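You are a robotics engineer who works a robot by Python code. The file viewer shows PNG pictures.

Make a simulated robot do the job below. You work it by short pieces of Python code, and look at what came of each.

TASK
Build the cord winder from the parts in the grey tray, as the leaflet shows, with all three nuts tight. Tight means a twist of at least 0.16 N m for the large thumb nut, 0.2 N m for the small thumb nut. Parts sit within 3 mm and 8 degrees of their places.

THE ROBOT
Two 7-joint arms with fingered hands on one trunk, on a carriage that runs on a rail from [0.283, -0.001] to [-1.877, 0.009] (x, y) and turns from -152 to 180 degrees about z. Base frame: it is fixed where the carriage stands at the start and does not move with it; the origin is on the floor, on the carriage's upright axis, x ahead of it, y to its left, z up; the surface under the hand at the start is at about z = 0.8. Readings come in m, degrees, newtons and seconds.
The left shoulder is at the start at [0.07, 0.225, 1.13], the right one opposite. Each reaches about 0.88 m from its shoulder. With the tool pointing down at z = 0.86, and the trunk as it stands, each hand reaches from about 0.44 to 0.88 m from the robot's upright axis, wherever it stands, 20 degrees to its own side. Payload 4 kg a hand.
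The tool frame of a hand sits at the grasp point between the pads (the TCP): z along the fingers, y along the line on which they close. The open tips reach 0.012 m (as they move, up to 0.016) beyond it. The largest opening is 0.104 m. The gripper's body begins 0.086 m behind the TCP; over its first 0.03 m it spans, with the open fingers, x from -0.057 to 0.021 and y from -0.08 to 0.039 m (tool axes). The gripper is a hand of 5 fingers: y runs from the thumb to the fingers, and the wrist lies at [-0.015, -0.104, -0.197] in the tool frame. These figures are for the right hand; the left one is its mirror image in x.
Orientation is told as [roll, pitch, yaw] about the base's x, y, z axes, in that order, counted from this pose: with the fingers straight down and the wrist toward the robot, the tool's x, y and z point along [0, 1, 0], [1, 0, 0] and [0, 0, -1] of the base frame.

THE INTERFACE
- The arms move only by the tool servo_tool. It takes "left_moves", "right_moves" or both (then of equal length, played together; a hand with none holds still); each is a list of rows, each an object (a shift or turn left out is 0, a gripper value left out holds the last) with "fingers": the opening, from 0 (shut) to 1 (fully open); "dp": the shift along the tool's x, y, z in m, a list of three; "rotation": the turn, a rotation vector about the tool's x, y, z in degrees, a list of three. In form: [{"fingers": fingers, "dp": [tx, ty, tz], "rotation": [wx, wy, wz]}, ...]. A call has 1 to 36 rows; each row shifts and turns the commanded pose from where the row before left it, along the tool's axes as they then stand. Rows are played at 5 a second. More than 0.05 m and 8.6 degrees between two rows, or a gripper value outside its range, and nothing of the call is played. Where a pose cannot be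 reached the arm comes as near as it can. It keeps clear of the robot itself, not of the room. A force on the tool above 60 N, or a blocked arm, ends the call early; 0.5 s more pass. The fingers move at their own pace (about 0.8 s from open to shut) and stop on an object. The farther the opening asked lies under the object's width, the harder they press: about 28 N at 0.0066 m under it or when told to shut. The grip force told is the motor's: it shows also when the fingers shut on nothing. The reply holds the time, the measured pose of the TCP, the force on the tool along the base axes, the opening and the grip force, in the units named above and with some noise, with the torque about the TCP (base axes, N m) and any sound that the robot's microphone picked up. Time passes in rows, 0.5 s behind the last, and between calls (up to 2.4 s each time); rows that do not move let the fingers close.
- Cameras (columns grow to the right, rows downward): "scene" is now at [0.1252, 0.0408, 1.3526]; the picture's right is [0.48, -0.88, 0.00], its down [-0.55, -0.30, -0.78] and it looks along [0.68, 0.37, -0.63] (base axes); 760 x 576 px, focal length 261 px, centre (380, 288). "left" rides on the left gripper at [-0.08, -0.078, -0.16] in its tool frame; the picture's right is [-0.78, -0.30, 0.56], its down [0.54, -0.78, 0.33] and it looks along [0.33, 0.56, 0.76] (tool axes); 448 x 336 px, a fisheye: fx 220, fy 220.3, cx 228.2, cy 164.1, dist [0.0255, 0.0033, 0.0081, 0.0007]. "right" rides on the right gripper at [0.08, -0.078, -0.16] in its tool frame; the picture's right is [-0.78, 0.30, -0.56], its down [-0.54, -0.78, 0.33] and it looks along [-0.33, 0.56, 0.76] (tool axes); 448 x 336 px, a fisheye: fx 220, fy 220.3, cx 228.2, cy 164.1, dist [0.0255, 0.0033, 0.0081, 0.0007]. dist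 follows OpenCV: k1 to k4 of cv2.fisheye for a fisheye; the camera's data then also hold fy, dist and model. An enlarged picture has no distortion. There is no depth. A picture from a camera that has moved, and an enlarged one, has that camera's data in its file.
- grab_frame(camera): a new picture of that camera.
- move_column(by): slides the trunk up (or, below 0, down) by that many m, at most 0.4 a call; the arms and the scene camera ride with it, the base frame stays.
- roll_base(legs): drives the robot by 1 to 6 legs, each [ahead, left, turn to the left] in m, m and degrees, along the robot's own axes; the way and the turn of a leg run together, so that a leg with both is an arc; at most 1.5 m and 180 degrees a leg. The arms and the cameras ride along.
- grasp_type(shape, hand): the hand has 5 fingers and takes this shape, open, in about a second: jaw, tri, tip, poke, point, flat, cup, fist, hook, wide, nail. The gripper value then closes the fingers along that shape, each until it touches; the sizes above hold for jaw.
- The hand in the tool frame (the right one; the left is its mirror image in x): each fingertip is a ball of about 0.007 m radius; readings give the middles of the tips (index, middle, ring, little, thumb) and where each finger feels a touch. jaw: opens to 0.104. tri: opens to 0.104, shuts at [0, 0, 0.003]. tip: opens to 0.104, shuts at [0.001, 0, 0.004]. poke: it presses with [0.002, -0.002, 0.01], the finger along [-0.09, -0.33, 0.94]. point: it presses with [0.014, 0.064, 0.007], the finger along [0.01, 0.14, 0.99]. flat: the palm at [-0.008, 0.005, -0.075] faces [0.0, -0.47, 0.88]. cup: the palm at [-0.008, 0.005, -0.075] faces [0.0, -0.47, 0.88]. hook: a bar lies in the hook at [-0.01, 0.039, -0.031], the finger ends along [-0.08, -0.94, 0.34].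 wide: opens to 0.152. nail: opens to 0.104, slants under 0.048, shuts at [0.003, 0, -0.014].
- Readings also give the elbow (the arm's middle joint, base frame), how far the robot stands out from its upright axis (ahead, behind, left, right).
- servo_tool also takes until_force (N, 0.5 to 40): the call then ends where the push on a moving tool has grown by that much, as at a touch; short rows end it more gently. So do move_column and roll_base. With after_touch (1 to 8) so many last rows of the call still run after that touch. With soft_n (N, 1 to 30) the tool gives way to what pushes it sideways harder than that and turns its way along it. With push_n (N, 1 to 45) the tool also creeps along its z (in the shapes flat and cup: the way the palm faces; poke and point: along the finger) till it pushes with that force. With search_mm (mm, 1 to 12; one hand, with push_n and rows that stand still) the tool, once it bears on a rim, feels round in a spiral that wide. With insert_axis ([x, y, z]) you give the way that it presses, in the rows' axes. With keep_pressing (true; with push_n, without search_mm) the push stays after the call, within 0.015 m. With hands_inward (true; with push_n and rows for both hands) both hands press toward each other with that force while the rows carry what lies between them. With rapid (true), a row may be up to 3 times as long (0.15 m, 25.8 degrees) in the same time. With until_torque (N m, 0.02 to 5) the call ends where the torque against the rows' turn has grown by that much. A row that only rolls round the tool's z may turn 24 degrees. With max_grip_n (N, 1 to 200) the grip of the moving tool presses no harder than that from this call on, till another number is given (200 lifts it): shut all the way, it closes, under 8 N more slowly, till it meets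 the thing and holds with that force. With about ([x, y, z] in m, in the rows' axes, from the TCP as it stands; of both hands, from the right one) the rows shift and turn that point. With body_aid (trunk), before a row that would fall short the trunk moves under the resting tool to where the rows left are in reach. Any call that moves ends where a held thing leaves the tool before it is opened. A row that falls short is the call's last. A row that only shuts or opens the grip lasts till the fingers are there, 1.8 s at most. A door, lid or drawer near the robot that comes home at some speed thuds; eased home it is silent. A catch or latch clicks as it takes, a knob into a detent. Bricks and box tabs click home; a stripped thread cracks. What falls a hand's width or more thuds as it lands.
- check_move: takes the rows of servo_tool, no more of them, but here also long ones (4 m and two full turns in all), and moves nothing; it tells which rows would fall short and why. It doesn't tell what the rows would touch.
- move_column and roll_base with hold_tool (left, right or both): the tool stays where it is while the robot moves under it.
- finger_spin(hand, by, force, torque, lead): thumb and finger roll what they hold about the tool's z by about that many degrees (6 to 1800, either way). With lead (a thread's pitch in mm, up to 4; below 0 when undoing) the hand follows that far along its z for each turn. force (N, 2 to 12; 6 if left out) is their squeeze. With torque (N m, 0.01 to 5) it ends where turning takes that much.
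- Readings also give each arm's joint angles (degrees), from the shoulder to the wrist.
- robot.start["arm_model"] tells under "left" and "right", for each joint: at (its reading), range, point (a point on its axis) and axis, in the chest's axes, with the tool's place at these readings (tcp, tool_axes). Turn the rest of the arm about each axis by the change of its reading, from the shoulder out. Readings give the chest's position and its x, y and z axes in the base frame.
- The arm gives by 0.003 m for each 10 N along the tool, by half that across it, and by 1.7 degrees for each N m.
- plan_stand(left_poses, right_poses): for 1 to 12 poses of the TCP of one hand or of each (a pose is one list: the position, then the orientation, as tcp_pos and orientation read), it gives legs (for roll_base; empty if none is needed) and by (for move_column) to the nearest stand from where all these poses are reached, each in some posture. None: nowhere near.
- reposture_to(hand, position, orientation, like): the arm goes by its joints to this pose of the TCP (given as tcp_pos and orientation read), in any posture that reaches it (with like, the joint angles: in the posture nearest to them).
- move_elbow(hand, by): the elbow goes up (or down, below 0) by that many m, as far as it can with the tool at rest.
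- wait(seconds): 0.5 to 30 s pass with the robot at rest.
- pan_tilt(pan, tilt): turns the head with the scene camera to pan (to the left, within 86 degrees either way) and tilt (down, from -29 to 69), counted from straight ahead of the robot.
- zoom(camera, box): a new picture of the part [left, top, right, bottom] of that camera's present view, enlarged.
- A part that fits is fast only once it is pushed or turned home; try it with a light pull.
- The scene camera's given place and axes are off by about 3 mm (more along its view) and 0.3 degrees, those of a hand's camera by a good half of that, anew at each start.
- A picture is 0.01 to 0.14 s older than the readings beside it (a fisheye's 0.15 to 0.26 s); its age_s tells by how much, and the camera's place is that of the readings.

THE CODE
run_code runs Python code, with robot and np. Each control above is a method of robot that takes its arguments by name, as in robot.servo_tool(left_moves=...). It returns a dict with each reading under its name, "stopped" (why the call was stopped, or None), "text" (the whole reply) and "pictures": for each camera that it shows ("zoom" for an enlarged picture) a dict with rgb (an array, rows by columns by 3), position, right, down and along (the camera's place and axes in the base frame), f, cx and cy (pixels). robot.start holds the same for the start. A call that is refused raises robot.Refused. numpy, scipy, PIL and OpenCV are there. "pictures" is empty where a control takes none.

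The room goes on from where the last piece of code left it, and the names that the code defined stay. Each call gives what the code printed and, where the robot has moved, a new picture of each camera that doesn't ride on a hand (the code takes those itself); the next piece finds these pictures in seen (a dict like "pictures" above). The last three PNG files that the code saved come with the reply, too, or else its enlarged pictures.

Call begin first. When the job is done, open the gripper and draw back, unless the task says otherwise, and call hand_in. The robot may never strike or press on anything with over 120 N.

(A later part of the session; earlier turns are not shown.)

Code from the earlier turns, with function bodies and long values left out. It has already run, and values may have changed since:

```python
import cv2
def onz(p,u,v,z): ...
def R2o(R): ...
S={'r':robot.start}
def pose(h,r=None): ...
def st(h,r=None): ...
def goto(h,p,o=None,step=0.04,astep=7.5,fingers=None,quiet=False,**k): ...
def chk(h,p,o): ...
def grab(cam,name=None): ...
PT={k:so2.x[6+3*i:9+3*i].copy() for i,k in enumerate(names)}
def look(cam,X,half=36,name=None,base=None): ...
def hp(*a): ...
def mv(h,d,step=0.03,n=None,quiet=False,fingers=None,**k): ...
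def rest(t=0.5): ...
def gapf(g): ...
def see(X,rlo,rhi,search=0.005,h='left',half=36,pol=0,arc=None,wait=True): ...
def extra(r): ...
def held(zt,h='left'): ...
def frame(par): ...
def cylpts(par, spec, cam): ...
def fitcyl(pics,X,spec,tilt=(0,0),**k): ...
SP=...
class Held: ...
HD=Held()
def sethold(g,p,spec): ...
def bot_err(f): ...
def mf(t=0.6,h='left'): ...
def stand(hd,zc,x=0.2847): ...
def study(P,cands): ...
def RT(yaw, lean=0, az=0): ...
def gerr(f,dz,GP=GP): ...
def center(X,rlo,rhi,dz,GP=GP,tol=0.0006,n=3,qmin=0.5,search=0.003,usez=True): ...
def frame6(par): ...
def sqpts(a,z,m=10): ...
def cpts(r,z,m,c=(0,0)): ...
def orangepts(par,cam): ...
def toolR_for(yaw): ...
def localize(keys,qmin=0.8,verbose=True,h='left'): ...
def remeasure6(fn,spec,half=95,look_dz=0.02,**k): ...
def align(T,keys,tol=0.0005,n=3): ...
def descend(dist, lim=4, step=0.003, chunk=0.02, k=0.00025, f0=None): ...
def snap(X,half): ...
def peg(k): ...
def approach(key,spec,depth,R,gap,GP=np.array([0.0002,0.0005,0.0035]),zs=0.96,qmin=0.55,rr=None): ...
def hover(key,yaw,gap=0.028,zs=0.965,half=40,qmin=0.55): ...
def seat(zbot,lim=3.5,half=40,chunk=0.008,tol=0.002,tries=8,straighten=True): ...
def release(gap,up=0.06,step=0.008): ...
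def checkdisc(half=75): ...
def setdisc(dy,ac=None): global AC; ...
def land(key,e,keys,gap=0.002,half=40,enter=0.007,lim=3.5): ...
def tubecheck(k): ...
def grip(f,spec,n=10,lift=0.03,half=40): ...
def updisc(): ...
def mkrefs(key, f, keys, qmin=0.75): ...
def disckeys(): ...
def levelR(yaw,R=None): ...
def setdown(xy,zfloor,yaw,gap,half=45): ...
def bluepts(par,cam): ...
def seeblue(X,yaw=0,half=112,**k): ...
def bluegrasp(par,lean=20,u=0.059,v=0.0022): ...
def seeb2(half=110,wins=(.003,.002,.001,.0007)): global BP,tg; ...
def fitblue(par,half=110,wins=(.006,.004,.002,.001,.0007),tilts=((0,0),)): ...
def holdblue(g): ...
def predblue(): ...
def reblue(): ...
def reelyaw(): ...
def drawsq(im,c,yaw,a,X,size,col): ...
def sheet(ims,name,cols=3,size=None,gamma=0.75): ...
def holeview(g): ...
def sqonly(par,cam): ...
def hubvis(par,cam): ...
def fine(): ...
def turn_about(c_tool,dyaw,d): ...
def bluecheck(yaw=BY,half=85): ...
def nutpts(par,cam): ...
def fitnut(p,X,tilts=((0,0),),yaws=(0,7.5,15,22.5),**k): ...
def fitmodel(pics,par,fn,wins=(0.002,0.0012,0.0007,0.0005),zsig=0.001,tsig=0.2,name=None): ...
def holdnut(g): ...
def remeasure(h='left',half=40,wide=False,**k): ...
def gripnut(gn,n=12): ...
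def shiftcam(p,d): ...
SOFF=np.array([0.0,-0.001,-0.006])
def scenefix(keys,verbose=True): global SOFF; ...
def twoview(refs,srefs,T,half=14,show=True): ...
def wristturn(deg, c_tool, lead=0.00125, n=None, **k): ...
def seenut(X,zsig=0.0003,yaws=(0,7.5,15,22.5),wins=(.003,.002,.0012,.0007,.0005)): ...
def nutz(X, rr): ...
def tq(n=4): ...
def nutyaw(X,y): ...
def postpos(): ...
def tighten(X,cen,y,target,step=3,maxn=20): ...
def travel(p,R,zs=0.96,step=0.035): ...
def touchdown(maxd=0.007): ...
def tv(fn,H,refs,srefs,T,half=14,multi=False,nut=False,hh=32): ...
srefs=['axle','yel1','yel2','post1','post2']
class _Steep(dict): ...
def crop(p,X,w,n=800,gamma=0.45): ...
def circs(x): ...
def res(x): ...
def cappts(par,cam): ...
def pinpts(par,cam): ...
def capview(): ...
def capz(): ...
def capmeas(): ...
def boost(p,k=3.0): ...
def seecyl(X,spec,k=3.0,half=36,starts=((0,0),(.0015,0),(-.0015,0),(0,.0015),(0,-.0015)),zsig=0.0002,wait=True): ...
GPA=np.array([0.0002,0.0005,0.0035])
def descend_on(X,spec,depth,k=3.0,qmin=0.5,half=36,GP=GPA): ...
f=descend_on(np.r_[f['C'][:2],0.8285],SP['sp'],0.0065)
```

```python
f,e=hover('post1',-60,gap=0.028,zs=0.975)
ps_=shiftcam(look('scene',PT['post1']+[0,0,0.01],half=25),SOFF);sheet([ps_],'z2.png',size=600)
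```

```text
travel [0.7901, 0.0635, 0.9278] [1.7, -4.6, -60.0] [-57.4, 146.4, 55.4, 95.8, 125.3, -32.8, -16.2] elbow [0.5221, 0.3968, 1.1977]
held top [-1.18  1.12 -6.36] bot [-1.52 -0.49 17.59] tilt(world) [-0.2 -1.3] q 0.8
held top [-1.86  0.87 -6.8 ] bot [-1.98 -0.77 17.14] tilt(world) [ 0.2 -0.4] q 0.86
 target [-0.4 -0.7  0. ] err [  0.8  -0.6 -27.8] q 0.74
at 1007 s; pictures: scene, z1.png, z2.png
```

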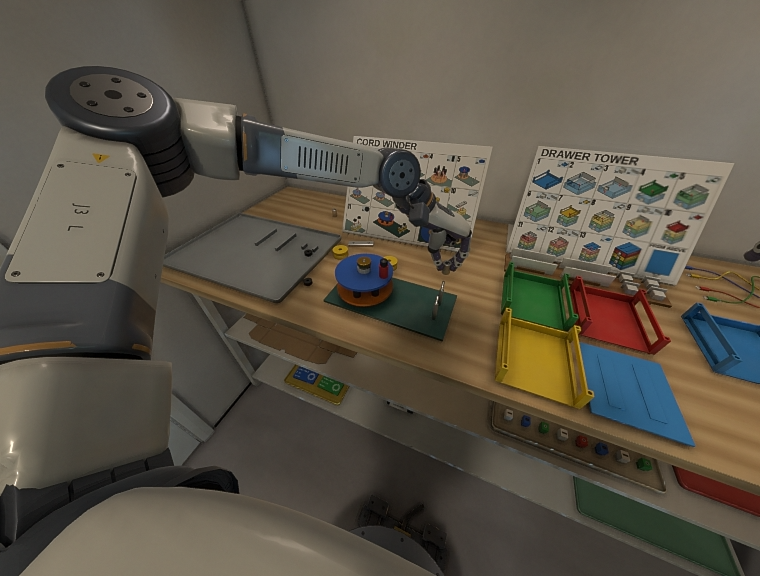

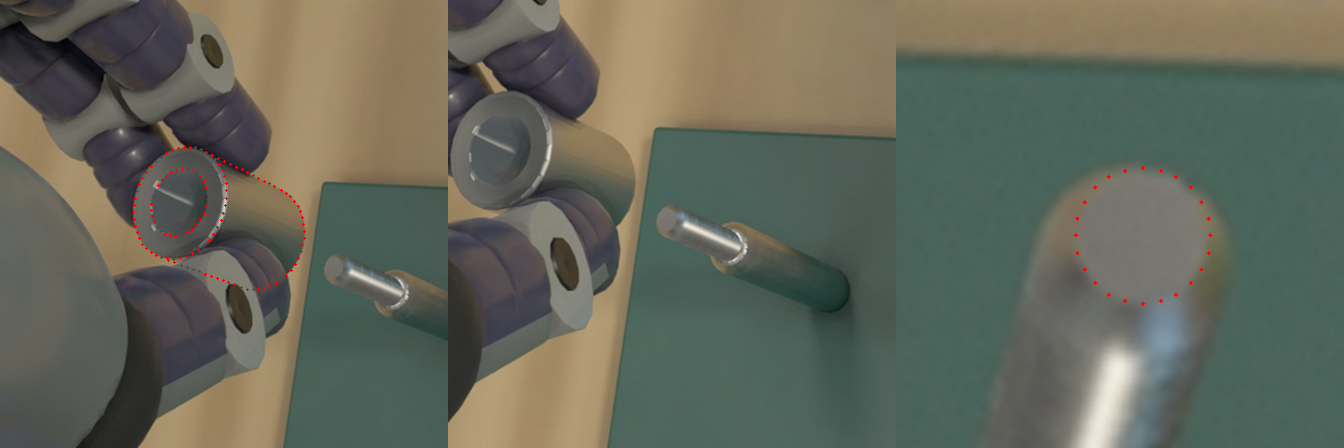

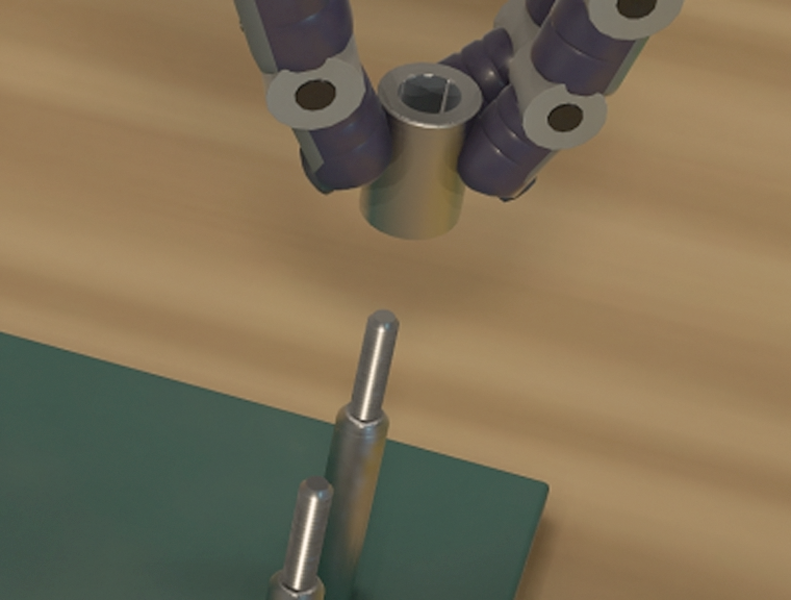

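```python
PO={'lo':-0.074,'sh':-0.0275}
def postpts(par,cam):
    R=frame(par);v=R.T@(cam-par[:3]);az=np.arctan2(v[1],v[0]);L=[]
    def arc(r,z,a0,a1,m):
        th=az+np.linspace(a0,a1,m);L.append((np.c_[r*np.cos(th),r*np.sin(th),np.full(m,z)],np.c_[-np.sin(th),np.cos(th),0*th]))
    def side(r,z0,z1,m):
        for sg in (-1,1):
            t=az+sg*np.pi/2;z=np.linspace(z0,z1,m);L.append((np.c_[np.full(m,r*np.cos(t)),np.full(m,r*np.sin(t)),z],np.tile([0,0,1.],(m,1))))
    arc(.002,0,0,2*np.pi*15/16,16);side(.003,-.003,-.018,8)
    if PO['lo']<-.035: side(.005,-.031,max(PO['lo']+.003,-.055),8)
    if PO['lo']<-.07: arc(.005,PO['lo'],-1.3,1.3,10)
    return np.vstack([l[0] for l in L])@R.T+par[:3],np.vstack([l[1] for l in L])@R.T
def pair(key,spec,half=40,sh=20,other=None,k=0):
    # hand picture + scene picture shifted so that both agree on a post; then two-view fit of the held cylinder
    rest();b=grab('left');X=PT[other or key];bs=grab('scene')
    ph=look('left',X-[0,0,0.02],half=40,base=b);a=fitmodel([ph],np.r_[X,0,0],postpts,tsig=0.001,zsig=0.0001,wins=(.002,.0012,.0007,.0004))
    ps_=shiftcam(look('scene',X-[0,0,0.02],half=20,base=bs),SOFF);c=fitmodel([ps_],np.r_[a['C'],0,0],postpts,tsig=0.001,zsig=0.0001,wins=(.002,.0012,.0007,.0004))
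    d=a['C']-c['C'];T=PT[key]+(a['C']-X);print(' post',((a['C']-X)*1000).round(1),round(a['q'],2),'scene shift',(d*1000).round(1),round(c['q'],2))
    tp,tR=ph['tool'];m=tp+tR@(HD.top+HD.bot)/2;p1=look('left',m,half=half,base=b);p2=shiftcam(look('scene',m,half=sh,base=bs),SOFF+d);ax=tR@HD.ax
    g=fitcyl([p1,p2],tp+tR@HD.top,spec,tilt=(np.degrees(-ax[1]),np.degrees(ax[0])),zsig=0.003);sethold(g,p1,spec)
    e=T-(tp+tR@HD.bot);print(' err',(e*1000).round(1))
    sheet(g['ims'],'z1.png',size=560,gamma=.7);sheet(a['ims']+c['ims'],'z2.png',size=500)
    return g,e,T
g,e,Tt=pair('post1',SP['sp'])
```

```text
post [-0.2 -0.7 -0. ] 0.76 scene shift [-0.6 -0.7  0. ] 0.9
held top [-1.77  1.01 -6.71] bot [-1.77 -0.05 17.27] tilt(world) [-0.9 -1.4] q 0.75
 err [  0.4  -0.1 -27.8]
at 1008 s; pictures: scene, z1.png, z2.png
```

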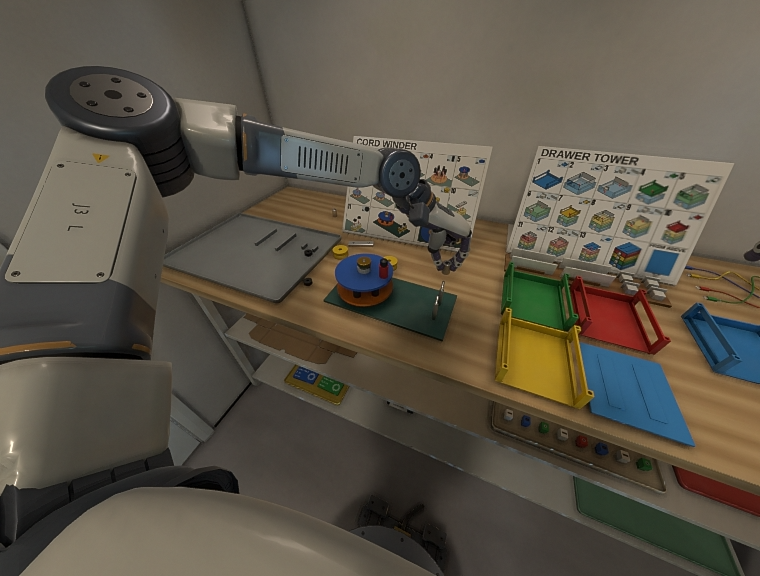

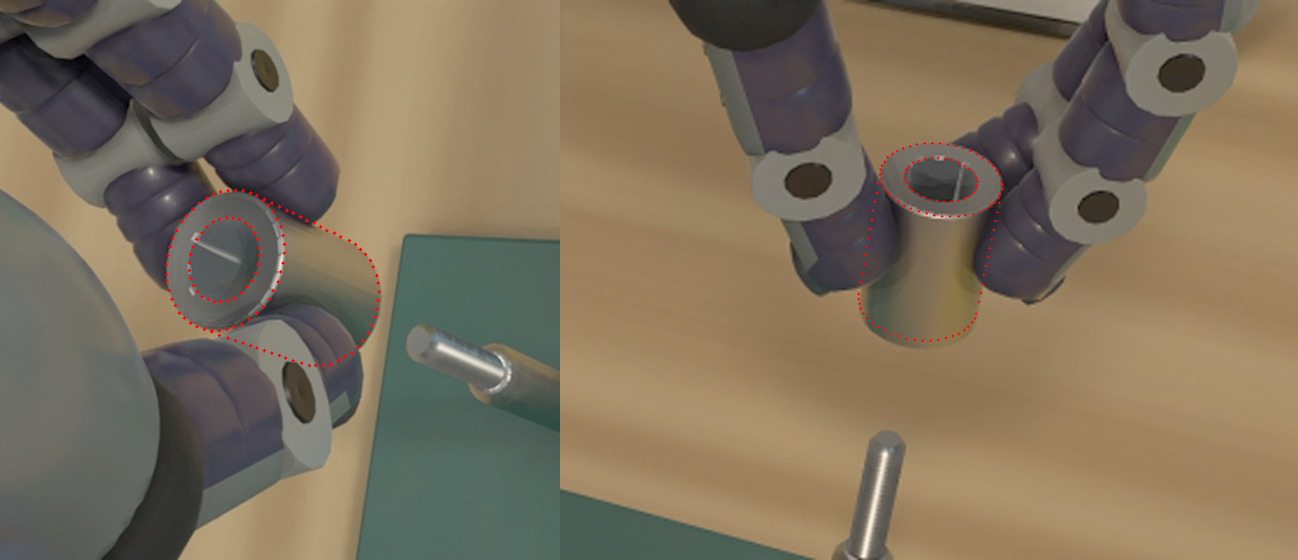

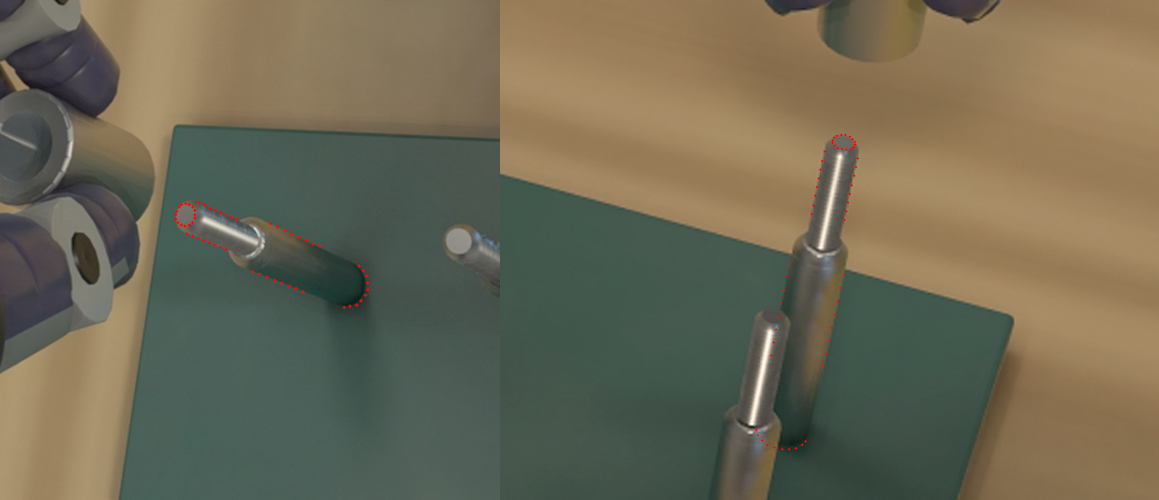

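```python
SP['sp']=(0.009,0.0054,0.025);HD.spec=SP['sp']
g,e,Tt=pair('post1',SP['sp'])
mv('left',[e[0],e[1],e[2]+0.003],step=0.008)
g,e,Tt=pair('post1',SP['sp'],other='post2')
r=mv('left',[e[0],e[1],e[2]-0.021],step=0.003,until_force=3);print(mf())
g,e,Tt=pair('post1',SP['sp'],other='post2')
```

```text
post [-0.2 -0.7 -0. ] 0.76 scene shift [-0.6 -0.7 -0. ] 0.9
held top [-1.7   0.94 -6.73] bot [-1.48 -0.09 18.25] tilt(world) [-0.8 -1.9] q 0.79
 err [  0.1  -0.2 -26.9]
left t=1009.2 p=[0.7913, 0.0646, 0.9042] o=[0.8, -3.9, -59.9] F=[0.1, -0.6, 0.2] T=[0.0, -0.02, 0.01] gap=0.0082 ff=10.5 stop=None
 post [ 0.3 -0.4 -0. ] 0.95 scene shift [ 0.2 -0.3  0. ] 0.95
held top [-1.38  1.3  -6.09] bot [-1.25  0.33 18.89] tilt(world) [-0.9 -1.8] q 0.77
 err [ 0.4 -0.6 -2.5]
left t=1011.8 p=[0.7916, 0.0646, 0.8827] o=[0.8, -3.9, -59.9] F=[-0.3, -0.8, 0.1] T=[0.02, 0.0, -0.01] gap=0.0078 ff=9.7 stop=None
[ 0.17 -0.09  0.07]
 post [-0.  -0.9 -0. ] 0.93 scene shift [-0.2 -0.9  0. ] 0.95
held top [-0.85  1.44 -5.6 ] bot [-0.88  0.44 19.38] tilt(world) [-1.1 -1.4] q 0.79
 err [-0.5 -0.5 20.1]
at 1013 s; pictures: scene, z1.png, z2.png
```

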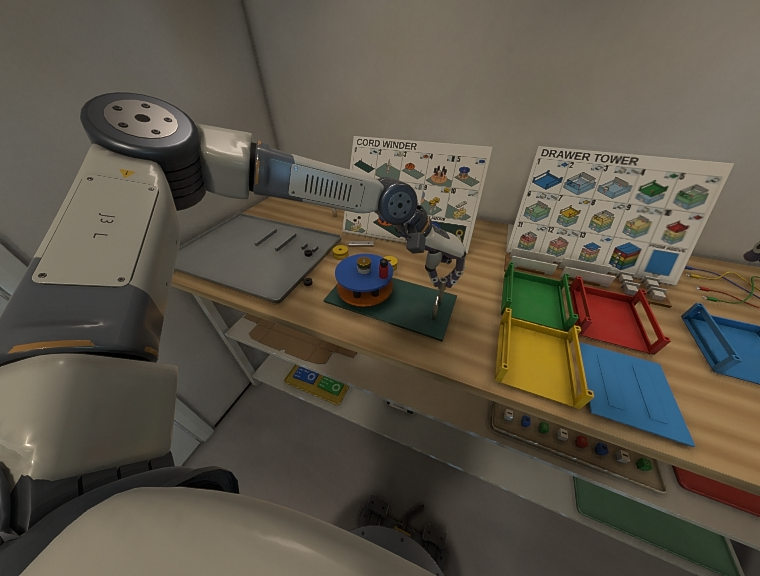

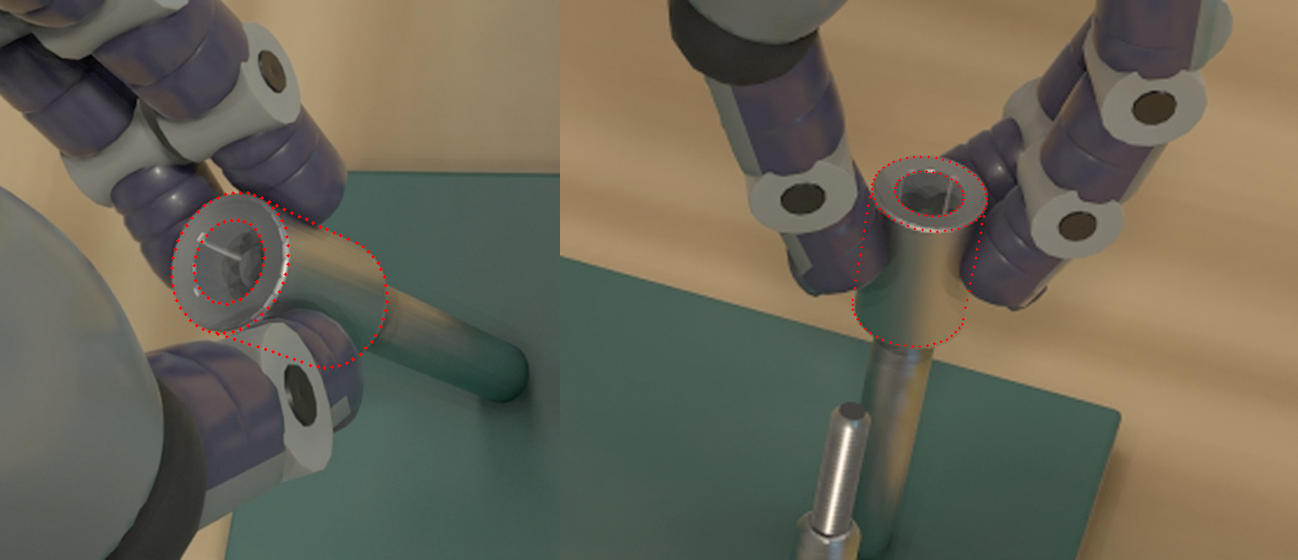

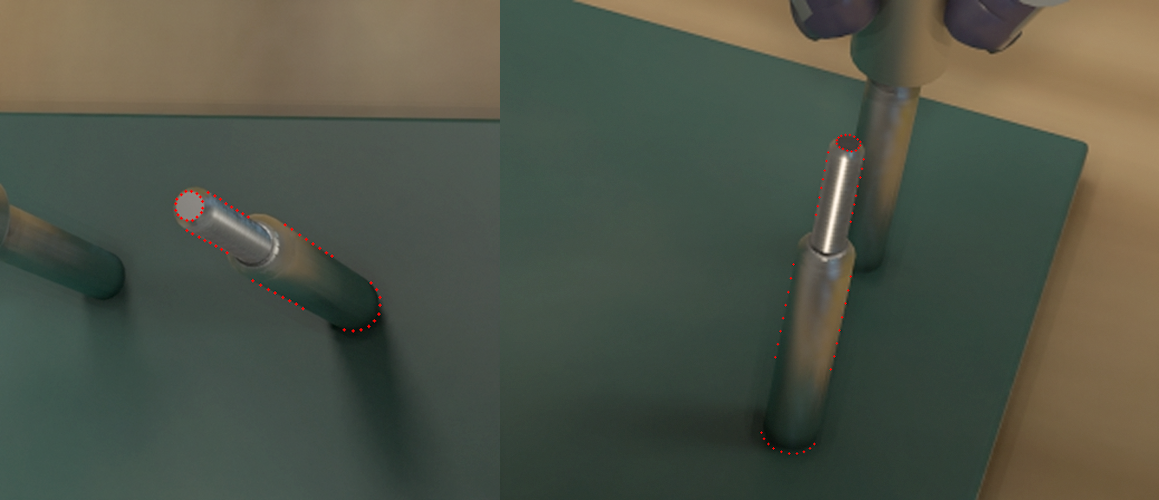

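```python
mv('left',[e[0],e[1],0],quiet=True)
r=mv('left',[0,0,-0.008],step=0.001,until_force=3);print(mf())
if not r['stopped']:
    zb=seat(0.8095,tries=3,chunk=0.009)
ps_=look('scene',PT['post1']-[0,0,0.01],half=36);sheet([ps_],'z2.png',size=700)
```

```text
left t=1015.9 p=[0.7905, 0.0637, 0.8731] o=[0.8, -3.9, -59.9] F=[0.1, 0.1, 1.3] T=[0.01, 0.06, 0.01] gap=0.0079 ff=10.2 stop=None
[-0.94  1.23  0.26]
held top [-1.02  1.42 -6.06] bot [-0.87 -0.47 18.87] tilt(world) [ 0.9 -0.7] q 0.83
  bottom 0.8457 F [-1.63 -0.42  0.33] 
held top [-0.87  1.13 -6.14] bot [-1.55 -0.06 18.82] tilt(world) [-1.4  0.1] q 0.77
  bottom 0.8382 F [-0.89  0.71  0.12] 
held top [-0.4   1.27 -6.3 ] bot [-0.6  -0.44 18.64] tilt(world) [ 0.2 -0.2] q 0.8
  bottom 0.8287 F [ 1.01 -0.88  0.32] 
held top [-0.77  2.19 -6.26] bot [-0.64  0.18 18.65] tilt(world) [ 1.2 -0.5] q 0.83
at 1024 s; pictures: scene, z1.png, z2.png
```

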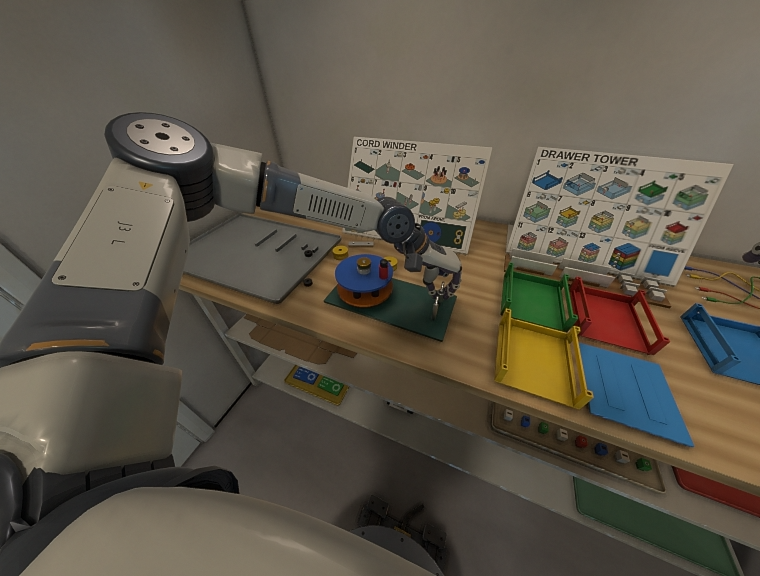

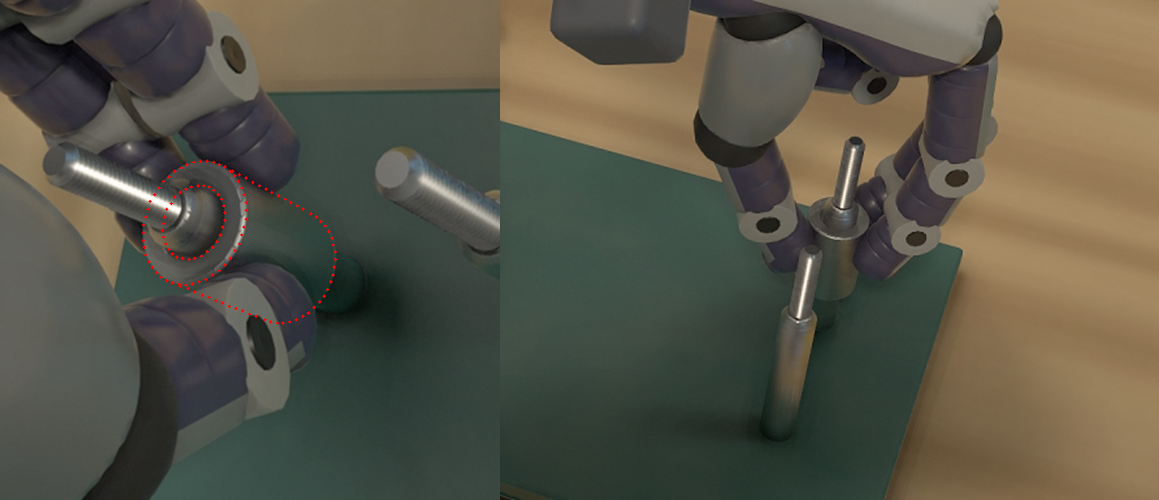

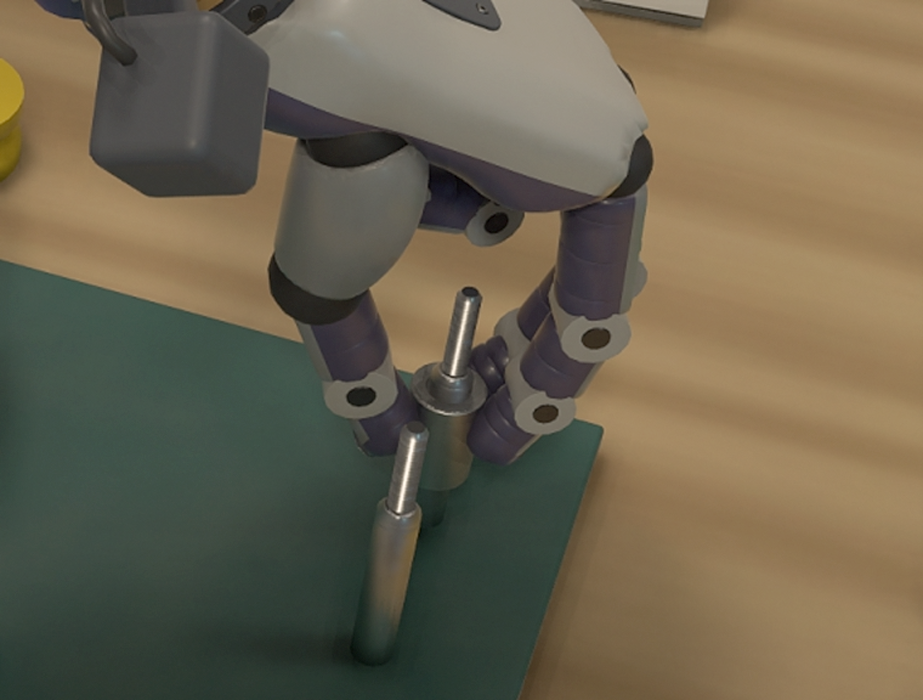

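```python
zb=seat(0.8095,tries=4,chunk=0.009);print(zb)
if zb<0.812:
    release(0.026,up=0.075)
    rest();ps_=look('scene',PT['post1']-[0,0,0.04],half=25);sheet([ps_,look('left',PT['post1']-[0,0,0.04],half=36)],'z2.png',size=600)
```

```text
held top [-0.71  2.33 -6.2 ] bot [-0.54  0.29 18.71] tilt(world) [ 1.3 -0.6] q 0.82
  bottom 0.8232 F [ 2.14 -2.48  0.64] 
held top [-0.2   2.87 -6.08] bot [-0.28  0.59 18.82] tilt(world) [1.4 0.1] q 0.74
  bottom 0.8206 F [ 2.44 -3.94 -1.5 ] stop
held top [-0.36  3.54 -6.  ] bot [-0.77  1.19 18.88] tilt(world) [0.6 0.6] q 0.8
  bottom 0.8186 F [ 3.55 -6.04 -1.31] stop
  BLOCKED
held top [-0.4   3.82 -6.05] bot [-0.86  1.49 18.84] tilt(world) [0.4 0.7] q 0.8
0.8185715148914887
at 1030 s; pictures: scene, z1.png
```

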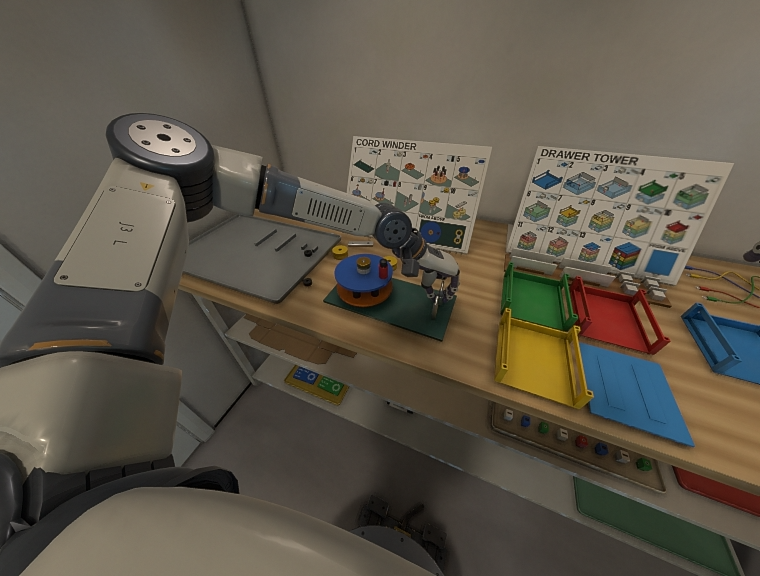

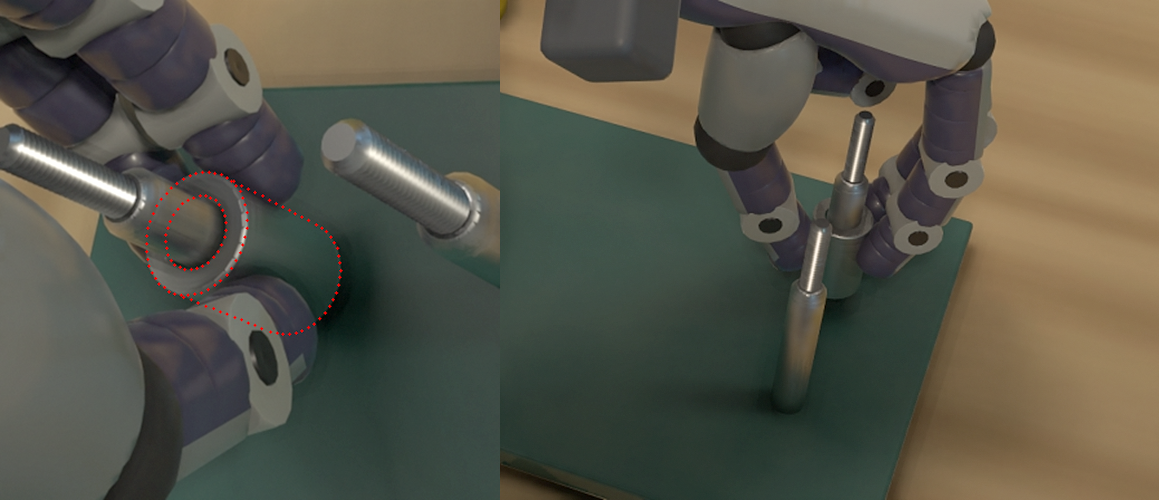

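```python
def unload(k=0.00035,lim=1.0,n=4):
    for i in range(n):
        F=mf()
        if np.hypot(*F[:2])<lim: break
        mv('left',np.r_[np.clip(F[:2]*k,-.002,.002),0],quiet=True)
    return F
def slide(zbot,chunk=0.006,lim=3.5,tol=0.0025,tries=14):
    for i in range(tries):
        F=unload();tp,tR=pose('left');zb=(tp+tR@HD.bot)[2]
        if F[2]>1.5 and zb<zbot+tol: break
        if F[2]>5: print('  BLOCKED');break
        r=mv('left',[0,0,-max(0.001,min(chunk,zb-zbot+0.0015))],step=0.0015,until_force=lim,quiet=True);tp,tR=pose('left');zb=(tp+tR@HD.bot)[2]
        print('  bottom',round(zb,4),'F before',F,'stop' if r['stopped'] else '')
        if zb<zbot-0.003: break
    print('  end',round(zb,4),mf());return zb
print(unload())
zb=slide(0.8095)
if zb<0.812:
    release(0.026,up=0.075)
    rest();ps_=look('scene',PT['post1']-[0,0,0.04],half=25);sheet([ps_,look('left',PT['post1']-[0,0,0.04],half=36)],'z2.png',size=600)
```

```text
[ 3.04 -4.07 -1.5 ]
  bottom 0.8209 F before [ 1.88 -3.01 -1.37] 
  bottom 0.8171 F before [ 2.11 -2.41 -0.05] stop
  bottom 0.8182 F before [ 2.1  -3.17 -1.13] 
  bottom 0.8165 F before [ 2.2  -1.95 -0.72] 
  bottom 0.8146 F before [ 2.8  -2.14  0.37] 
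  bottom 0.8123 F before [ 3.91 -3.48  1.76] 
  bottom 0.8116 F before [ 1.93 -3.    0.31] stop
  bottom 0.8111 F before [ 2.28 -2.31 -0.57] 
  bottom 0.8108 F before [ 2.61 -2.55  0.09] 
  bottom 0.8111 F before [ 1.71 -1.93  1.48] stop
  bottom 0.8115 F before [ 1.23 -1.08  0.73] 
  bottom 0.8113 F before [ 1.01 -0.59  0.66] 
  end 0.8114 [ 1.79 -2.08  2.08]
 opened 0.0246 None
at 1105 s; pictures: scene, z2.png
```

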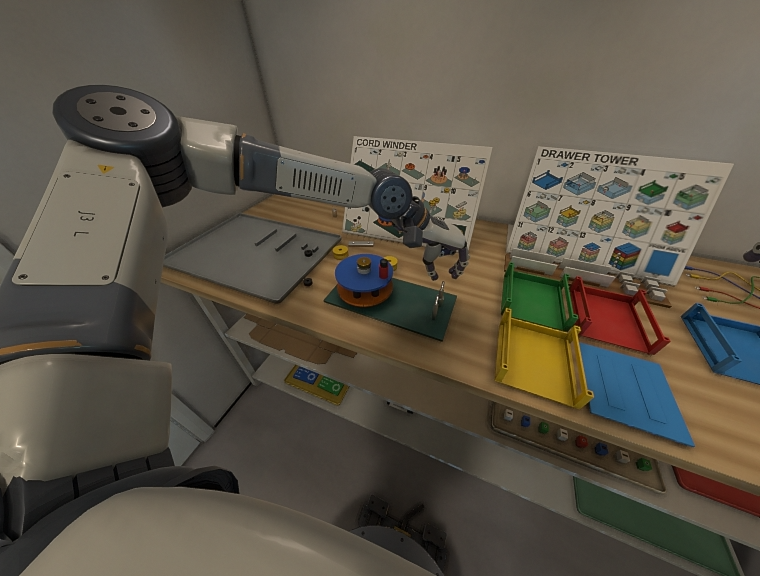

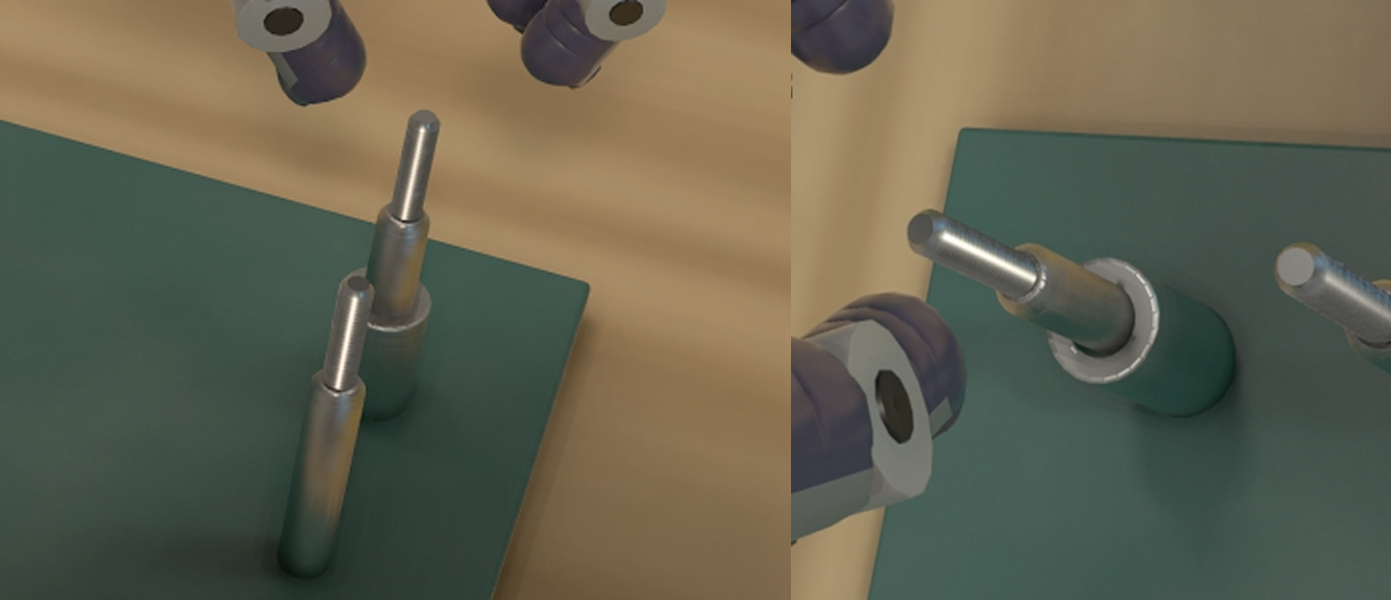

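```python
print(st('left'),S['r']['left_joint angles'],S['r']['chest'] if 'chest' in S['r'] else [k for k in S['r'] if 'chest' in k])
print([ (j['range']) for j in robot.start['arm_model']['left']['joints']] if 'joints' in robot.start['arm_model']['left'] else robot.start['arm_model']['left'])
tp,tR=pose('left')
for dz in (0.04,0.06,0.075): print(dz,chk('left',tp-[0,0,dz],R2o(tR))['text'][:330])
scenefix(['yel1','yel2']);scenefix(srefs)
print(S['r']['text'])
```

```text
left t=1105.1 p=[0.791, 0.0635, 0.906] o=[2.0, -7.3, -58.9] F=[0.3, 0.8, -0.3] T=[0.01, -0.01, 0.03] gap=0.0248 ff=0.1 stop=None [-60.7, 144.5, 55.7, 98.2, 119.3, -27.8, -12.6] ['chest position', 'chest axes']
{'at': [9.9, 95.63, 30.46, 115.72, 95.91, -90.74, 28.46], 'range': [[-66.0, 170.0], [-23.0, 147.0], [-147.0, 147.0], [2.0, 144.0], [-164.0, 164.0], [-115.0, 115.0], [-172.0, 172.0]], 'point': [[0.07, 0.155, 0.0], [0.07, 0.225, 0.0], [0.0683, 0.3265, 0.0099], [0.0795, 0.5624, 0.0458], [0.1569, 0.531, 0.1083], [0.3079, 0.4273, 0.2257], [0.341, 0.4273, 0.1818]], 'axis': [[0.0, -1.0, 0.0], [0.9851, 0.0, 0.172], [0.0169, -0.9952, -0.0966], [0.6469, 0.0845, -0.7578], [-0.6941, 0.4767, -0.5394], [-0.3806, -0.879, -0.2871], [-0.6019, -0.0001, 0.7986]], 'slides': [False, False, False, False, False, False, False], 'tcp': [0.4124, 0.4124, 0.0285], 'tool_axes': [[0.0001, 1.0, 0.0003], [1.0, -0.0001, 0.0001], [0.0001, 0.0003, -1.0]]}
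0.04 every row is in reach
left fingertips at the last pose, as now bent (base frame): [[0.794, 0.042, 0.864], [0.807, 0.051, 0.864], [0.802, 0.088, 0.921], [0.811, 0.095, 0.927], [0.779, 0.081, 0.86]]
0.06 every row is in reach
left fingertips at the last pose, as now bent (base frame): [[0.794, 0.042, 0.844], [0.807, 0.051, 0.844], [0.802, 0.088, 0.901], [0.811, 0.095, 0.907], [0.779, 0.081, 0.84]]
0.075 every row is in reach
left fingertips at the last pose, as now bent (base frame): [[0.793, 0.042, 0.829], [0.807, 0.05, 0.829], [0.802, 0.088, 0.886], [0.811, 0.095, 0.892], [0.779, 0.081, 0.825]]
    yel1 [-0.5 -0.3] 0.85
    yel2 [ 0.5 -0.1] 0.69
  scene offset [-1.6 -1.4 -4.8] res [ 0.2 -0.   0.2 -0.2  0.  -0.2]
    axle [-0.5  0.6] 0.94
    yel1 [-0.6 -0.2] 0.89
    yel2 [0.4 0.1] 0.67
    post1 [-3.3 -1.2] 0.42
    post2 [-0.   0.3] 0.89
  scene offset [-1.8 -1.7 -4.6] res [ 0.3 -0.5  0.   0.1  0.1  0.2 -0.3  0.3 -0.3 -0.1 -0.  -0.1]
time_s: 1105.1
left_tcp_pos: [0.791, 0.0635, 0.906]
left_orientation: [2.0, -7.3, -58.9]
left_ft_force: [0.3, 0.8, -0.3]
left_mean force: [-0.04, -0.3, -0.36]
left_ft_torque: [0.01, -0.01, 0.03]
left_finger_gap: 0.0248
left_finger_force: 0.1
left_shape: tri
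left_fingertips: [[-0.0083, 0.0192, 0.0041], [0.007, 0.0203, 0.0033], [0.0245, -0.0065, -0.0561], [0.0363, -0.0086, -0.0622], [0.0005, -0.0205, 0.0035]]
left_joint angles: [-60.7, 144.5, 55.7, 98.2, 119.3, -27.8, -12.6]
left_elbow: [0.527, 0.4061, 1.1813]
right_tcp_pos: [0.6826, -0.3007, 1.0801]
right_orientation: [0.0, 0.0, 0.1]
right_ft_force: [-0.1, 0.8, 0.5]
right_mean force: [0.09, -0.17, -0.13]
right_ft_torque: [0.02, -0.03, 0.01]
right_finger_gap: 0.1035
right_finger_force: 0.1
right_shape: jaw
right_fingertips: [[0.0062, 0.0575, 0.0036], [-0.0108, 0.0579, 0.004], [-0.0275, 0.06, 0.0], [-0.043, 0.0568, -0.0185], [-0.0003, -0.0587, 0.0018]]
right_joint angles: [105.5, 66.1, -64.3, 114.5, -95.4, 98.8, -133.9]
right_elbow: [0.4193, -0.5311, 1.0997]
trunk travel left (down, up): [-0.545, 0.395]
robot x, y, heading: [0.2018, -0.005, -0.1]
stands out: [0.645, 2.299, 0.489, 0.603]
chest position: [0.2031, -0.0003, 1.0502]
chest axes: [[1.0, 0.0008, 0.0], [-0.0008, 1.0, 0.0], [0.0, 0.0, 1.0]]
head pan, tilt: [21.9, 42.1]
at 1105 s; pictures: scene, 2927_zoom.png, 2928_zoom.png, 2929_zoom.png
```

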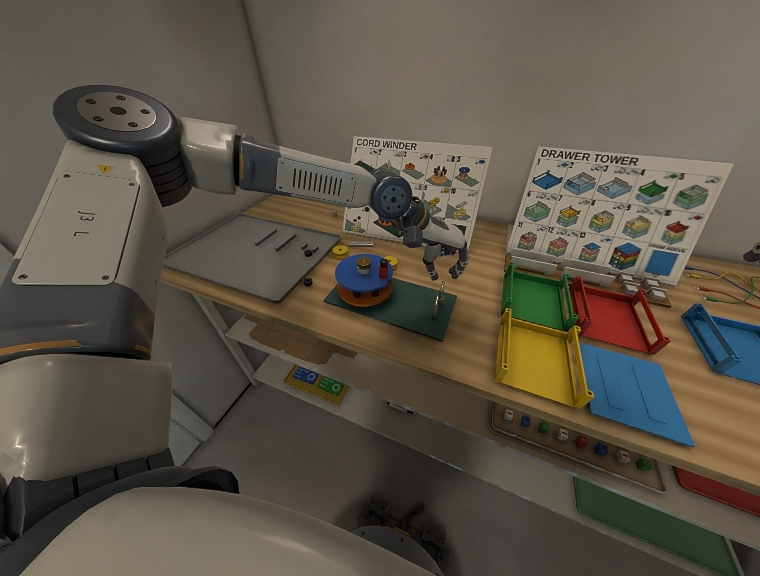

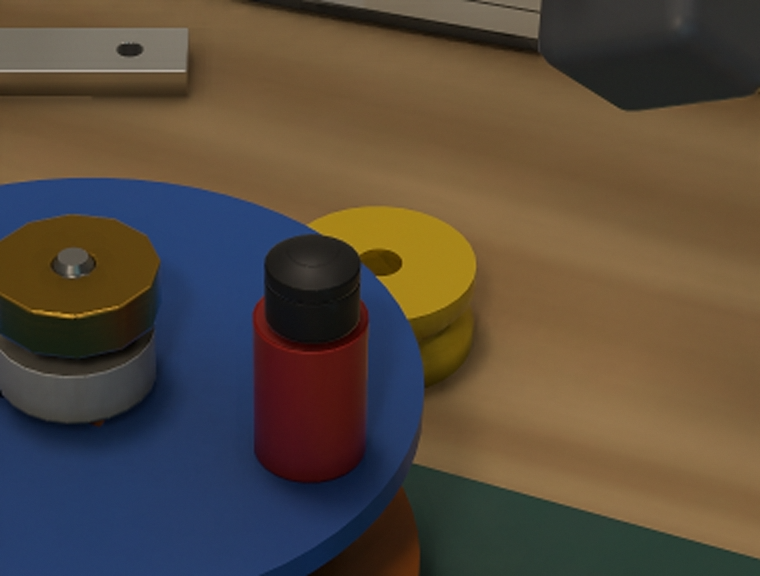

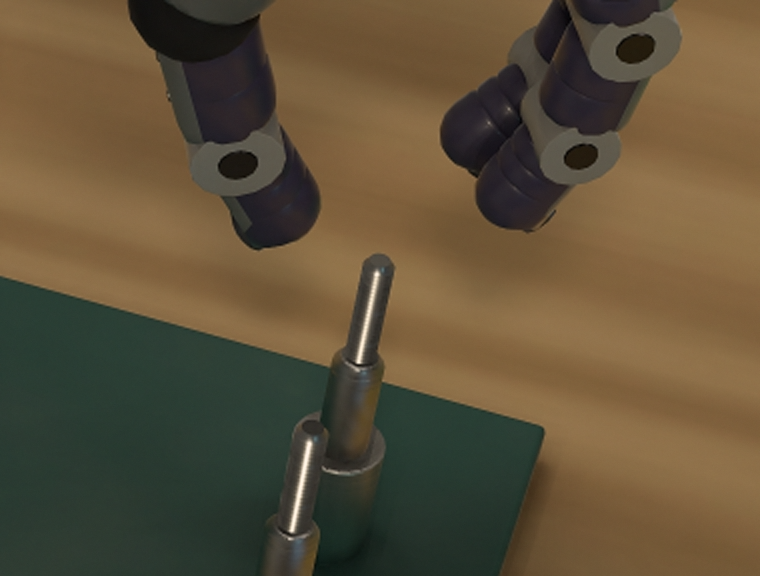

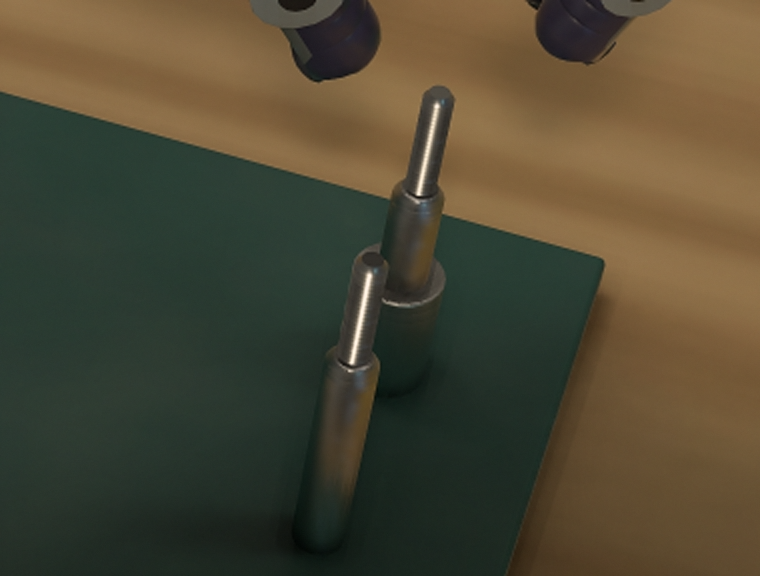

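```python
mv('left',[0,0,0.07],step=0.02)
goto('left',[0.74,0.33,1.0],RT(-10))
rest();scenefix(srefs)
b=grab('scene');X2=np.array([1.116,0.53,0.826]);p2=shiftcam(look('scene',X2-[0,0,0.012],half=12,base=b),SOFF)
best=None
for dx in (-.008,-.004,0,.004,.008):
  for dy in (-.004,0,.004):
    g=fitcyl([boost(p2,2)],X2+[dx,dy+dx*.5,0],SP['sp'],zsig=0.0001,tsig=.005,wins=(.003,.002,.001,.0007))
    if best is None or g['q']>best['q']: best=g
print(best['C'],best['q']);PT['sp2']=best['C'];sheet(best['ims'],'z1.png',size=500)
for nm,(u,v) in {'leaf bottom left':(342,233),'leaf top left':(353,137)}.items(): print(nm,onz(b,u,v,0.803 if 'bottom' in nm else 1.07))
```

```text
left t=1106.3 p=[0.7887, 0.0655, 0.9751] o=[2.1, -7.4, -58.8] F=[-0.1, 0.4, -0.1] T=[0.02, -0.01, -0.02] gap=0.0248 ff=0.1 stop=None
left t=1108.1 p=[0.7411, 0.3309, 1.0005] o=[-0.6, 0.0, -10.1] F=[0.6, 0.0, -0.2] T=[-0.02, 0.02, -0.02] gap=0.0248 ff=0.1 stop=None
    axle [-0.3  0.4] 0.94
    yel1 [-0.4 -0.4] 0.89
    yel2 [ 0.6 -0.2] 0.71
    post1 [-4.2 -1.5] 0.38
    post2 [-4.2 -1.6] 0.54
  scene offset [-1.6 -1.5 -4.7] res [ 0.2 -0.5 -0.   0.1  0.1  0.2 -0.3  0.2 -0.3]
[1.11859912 0.53150613 0.82600308] 0.4375
leaf bottom left [1.0248664  0.45286074 0.803     ]
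leaf top left [1.16750955 0.46028959 1.07      ]
at 1109 s; pictures: scene, z1.png
```

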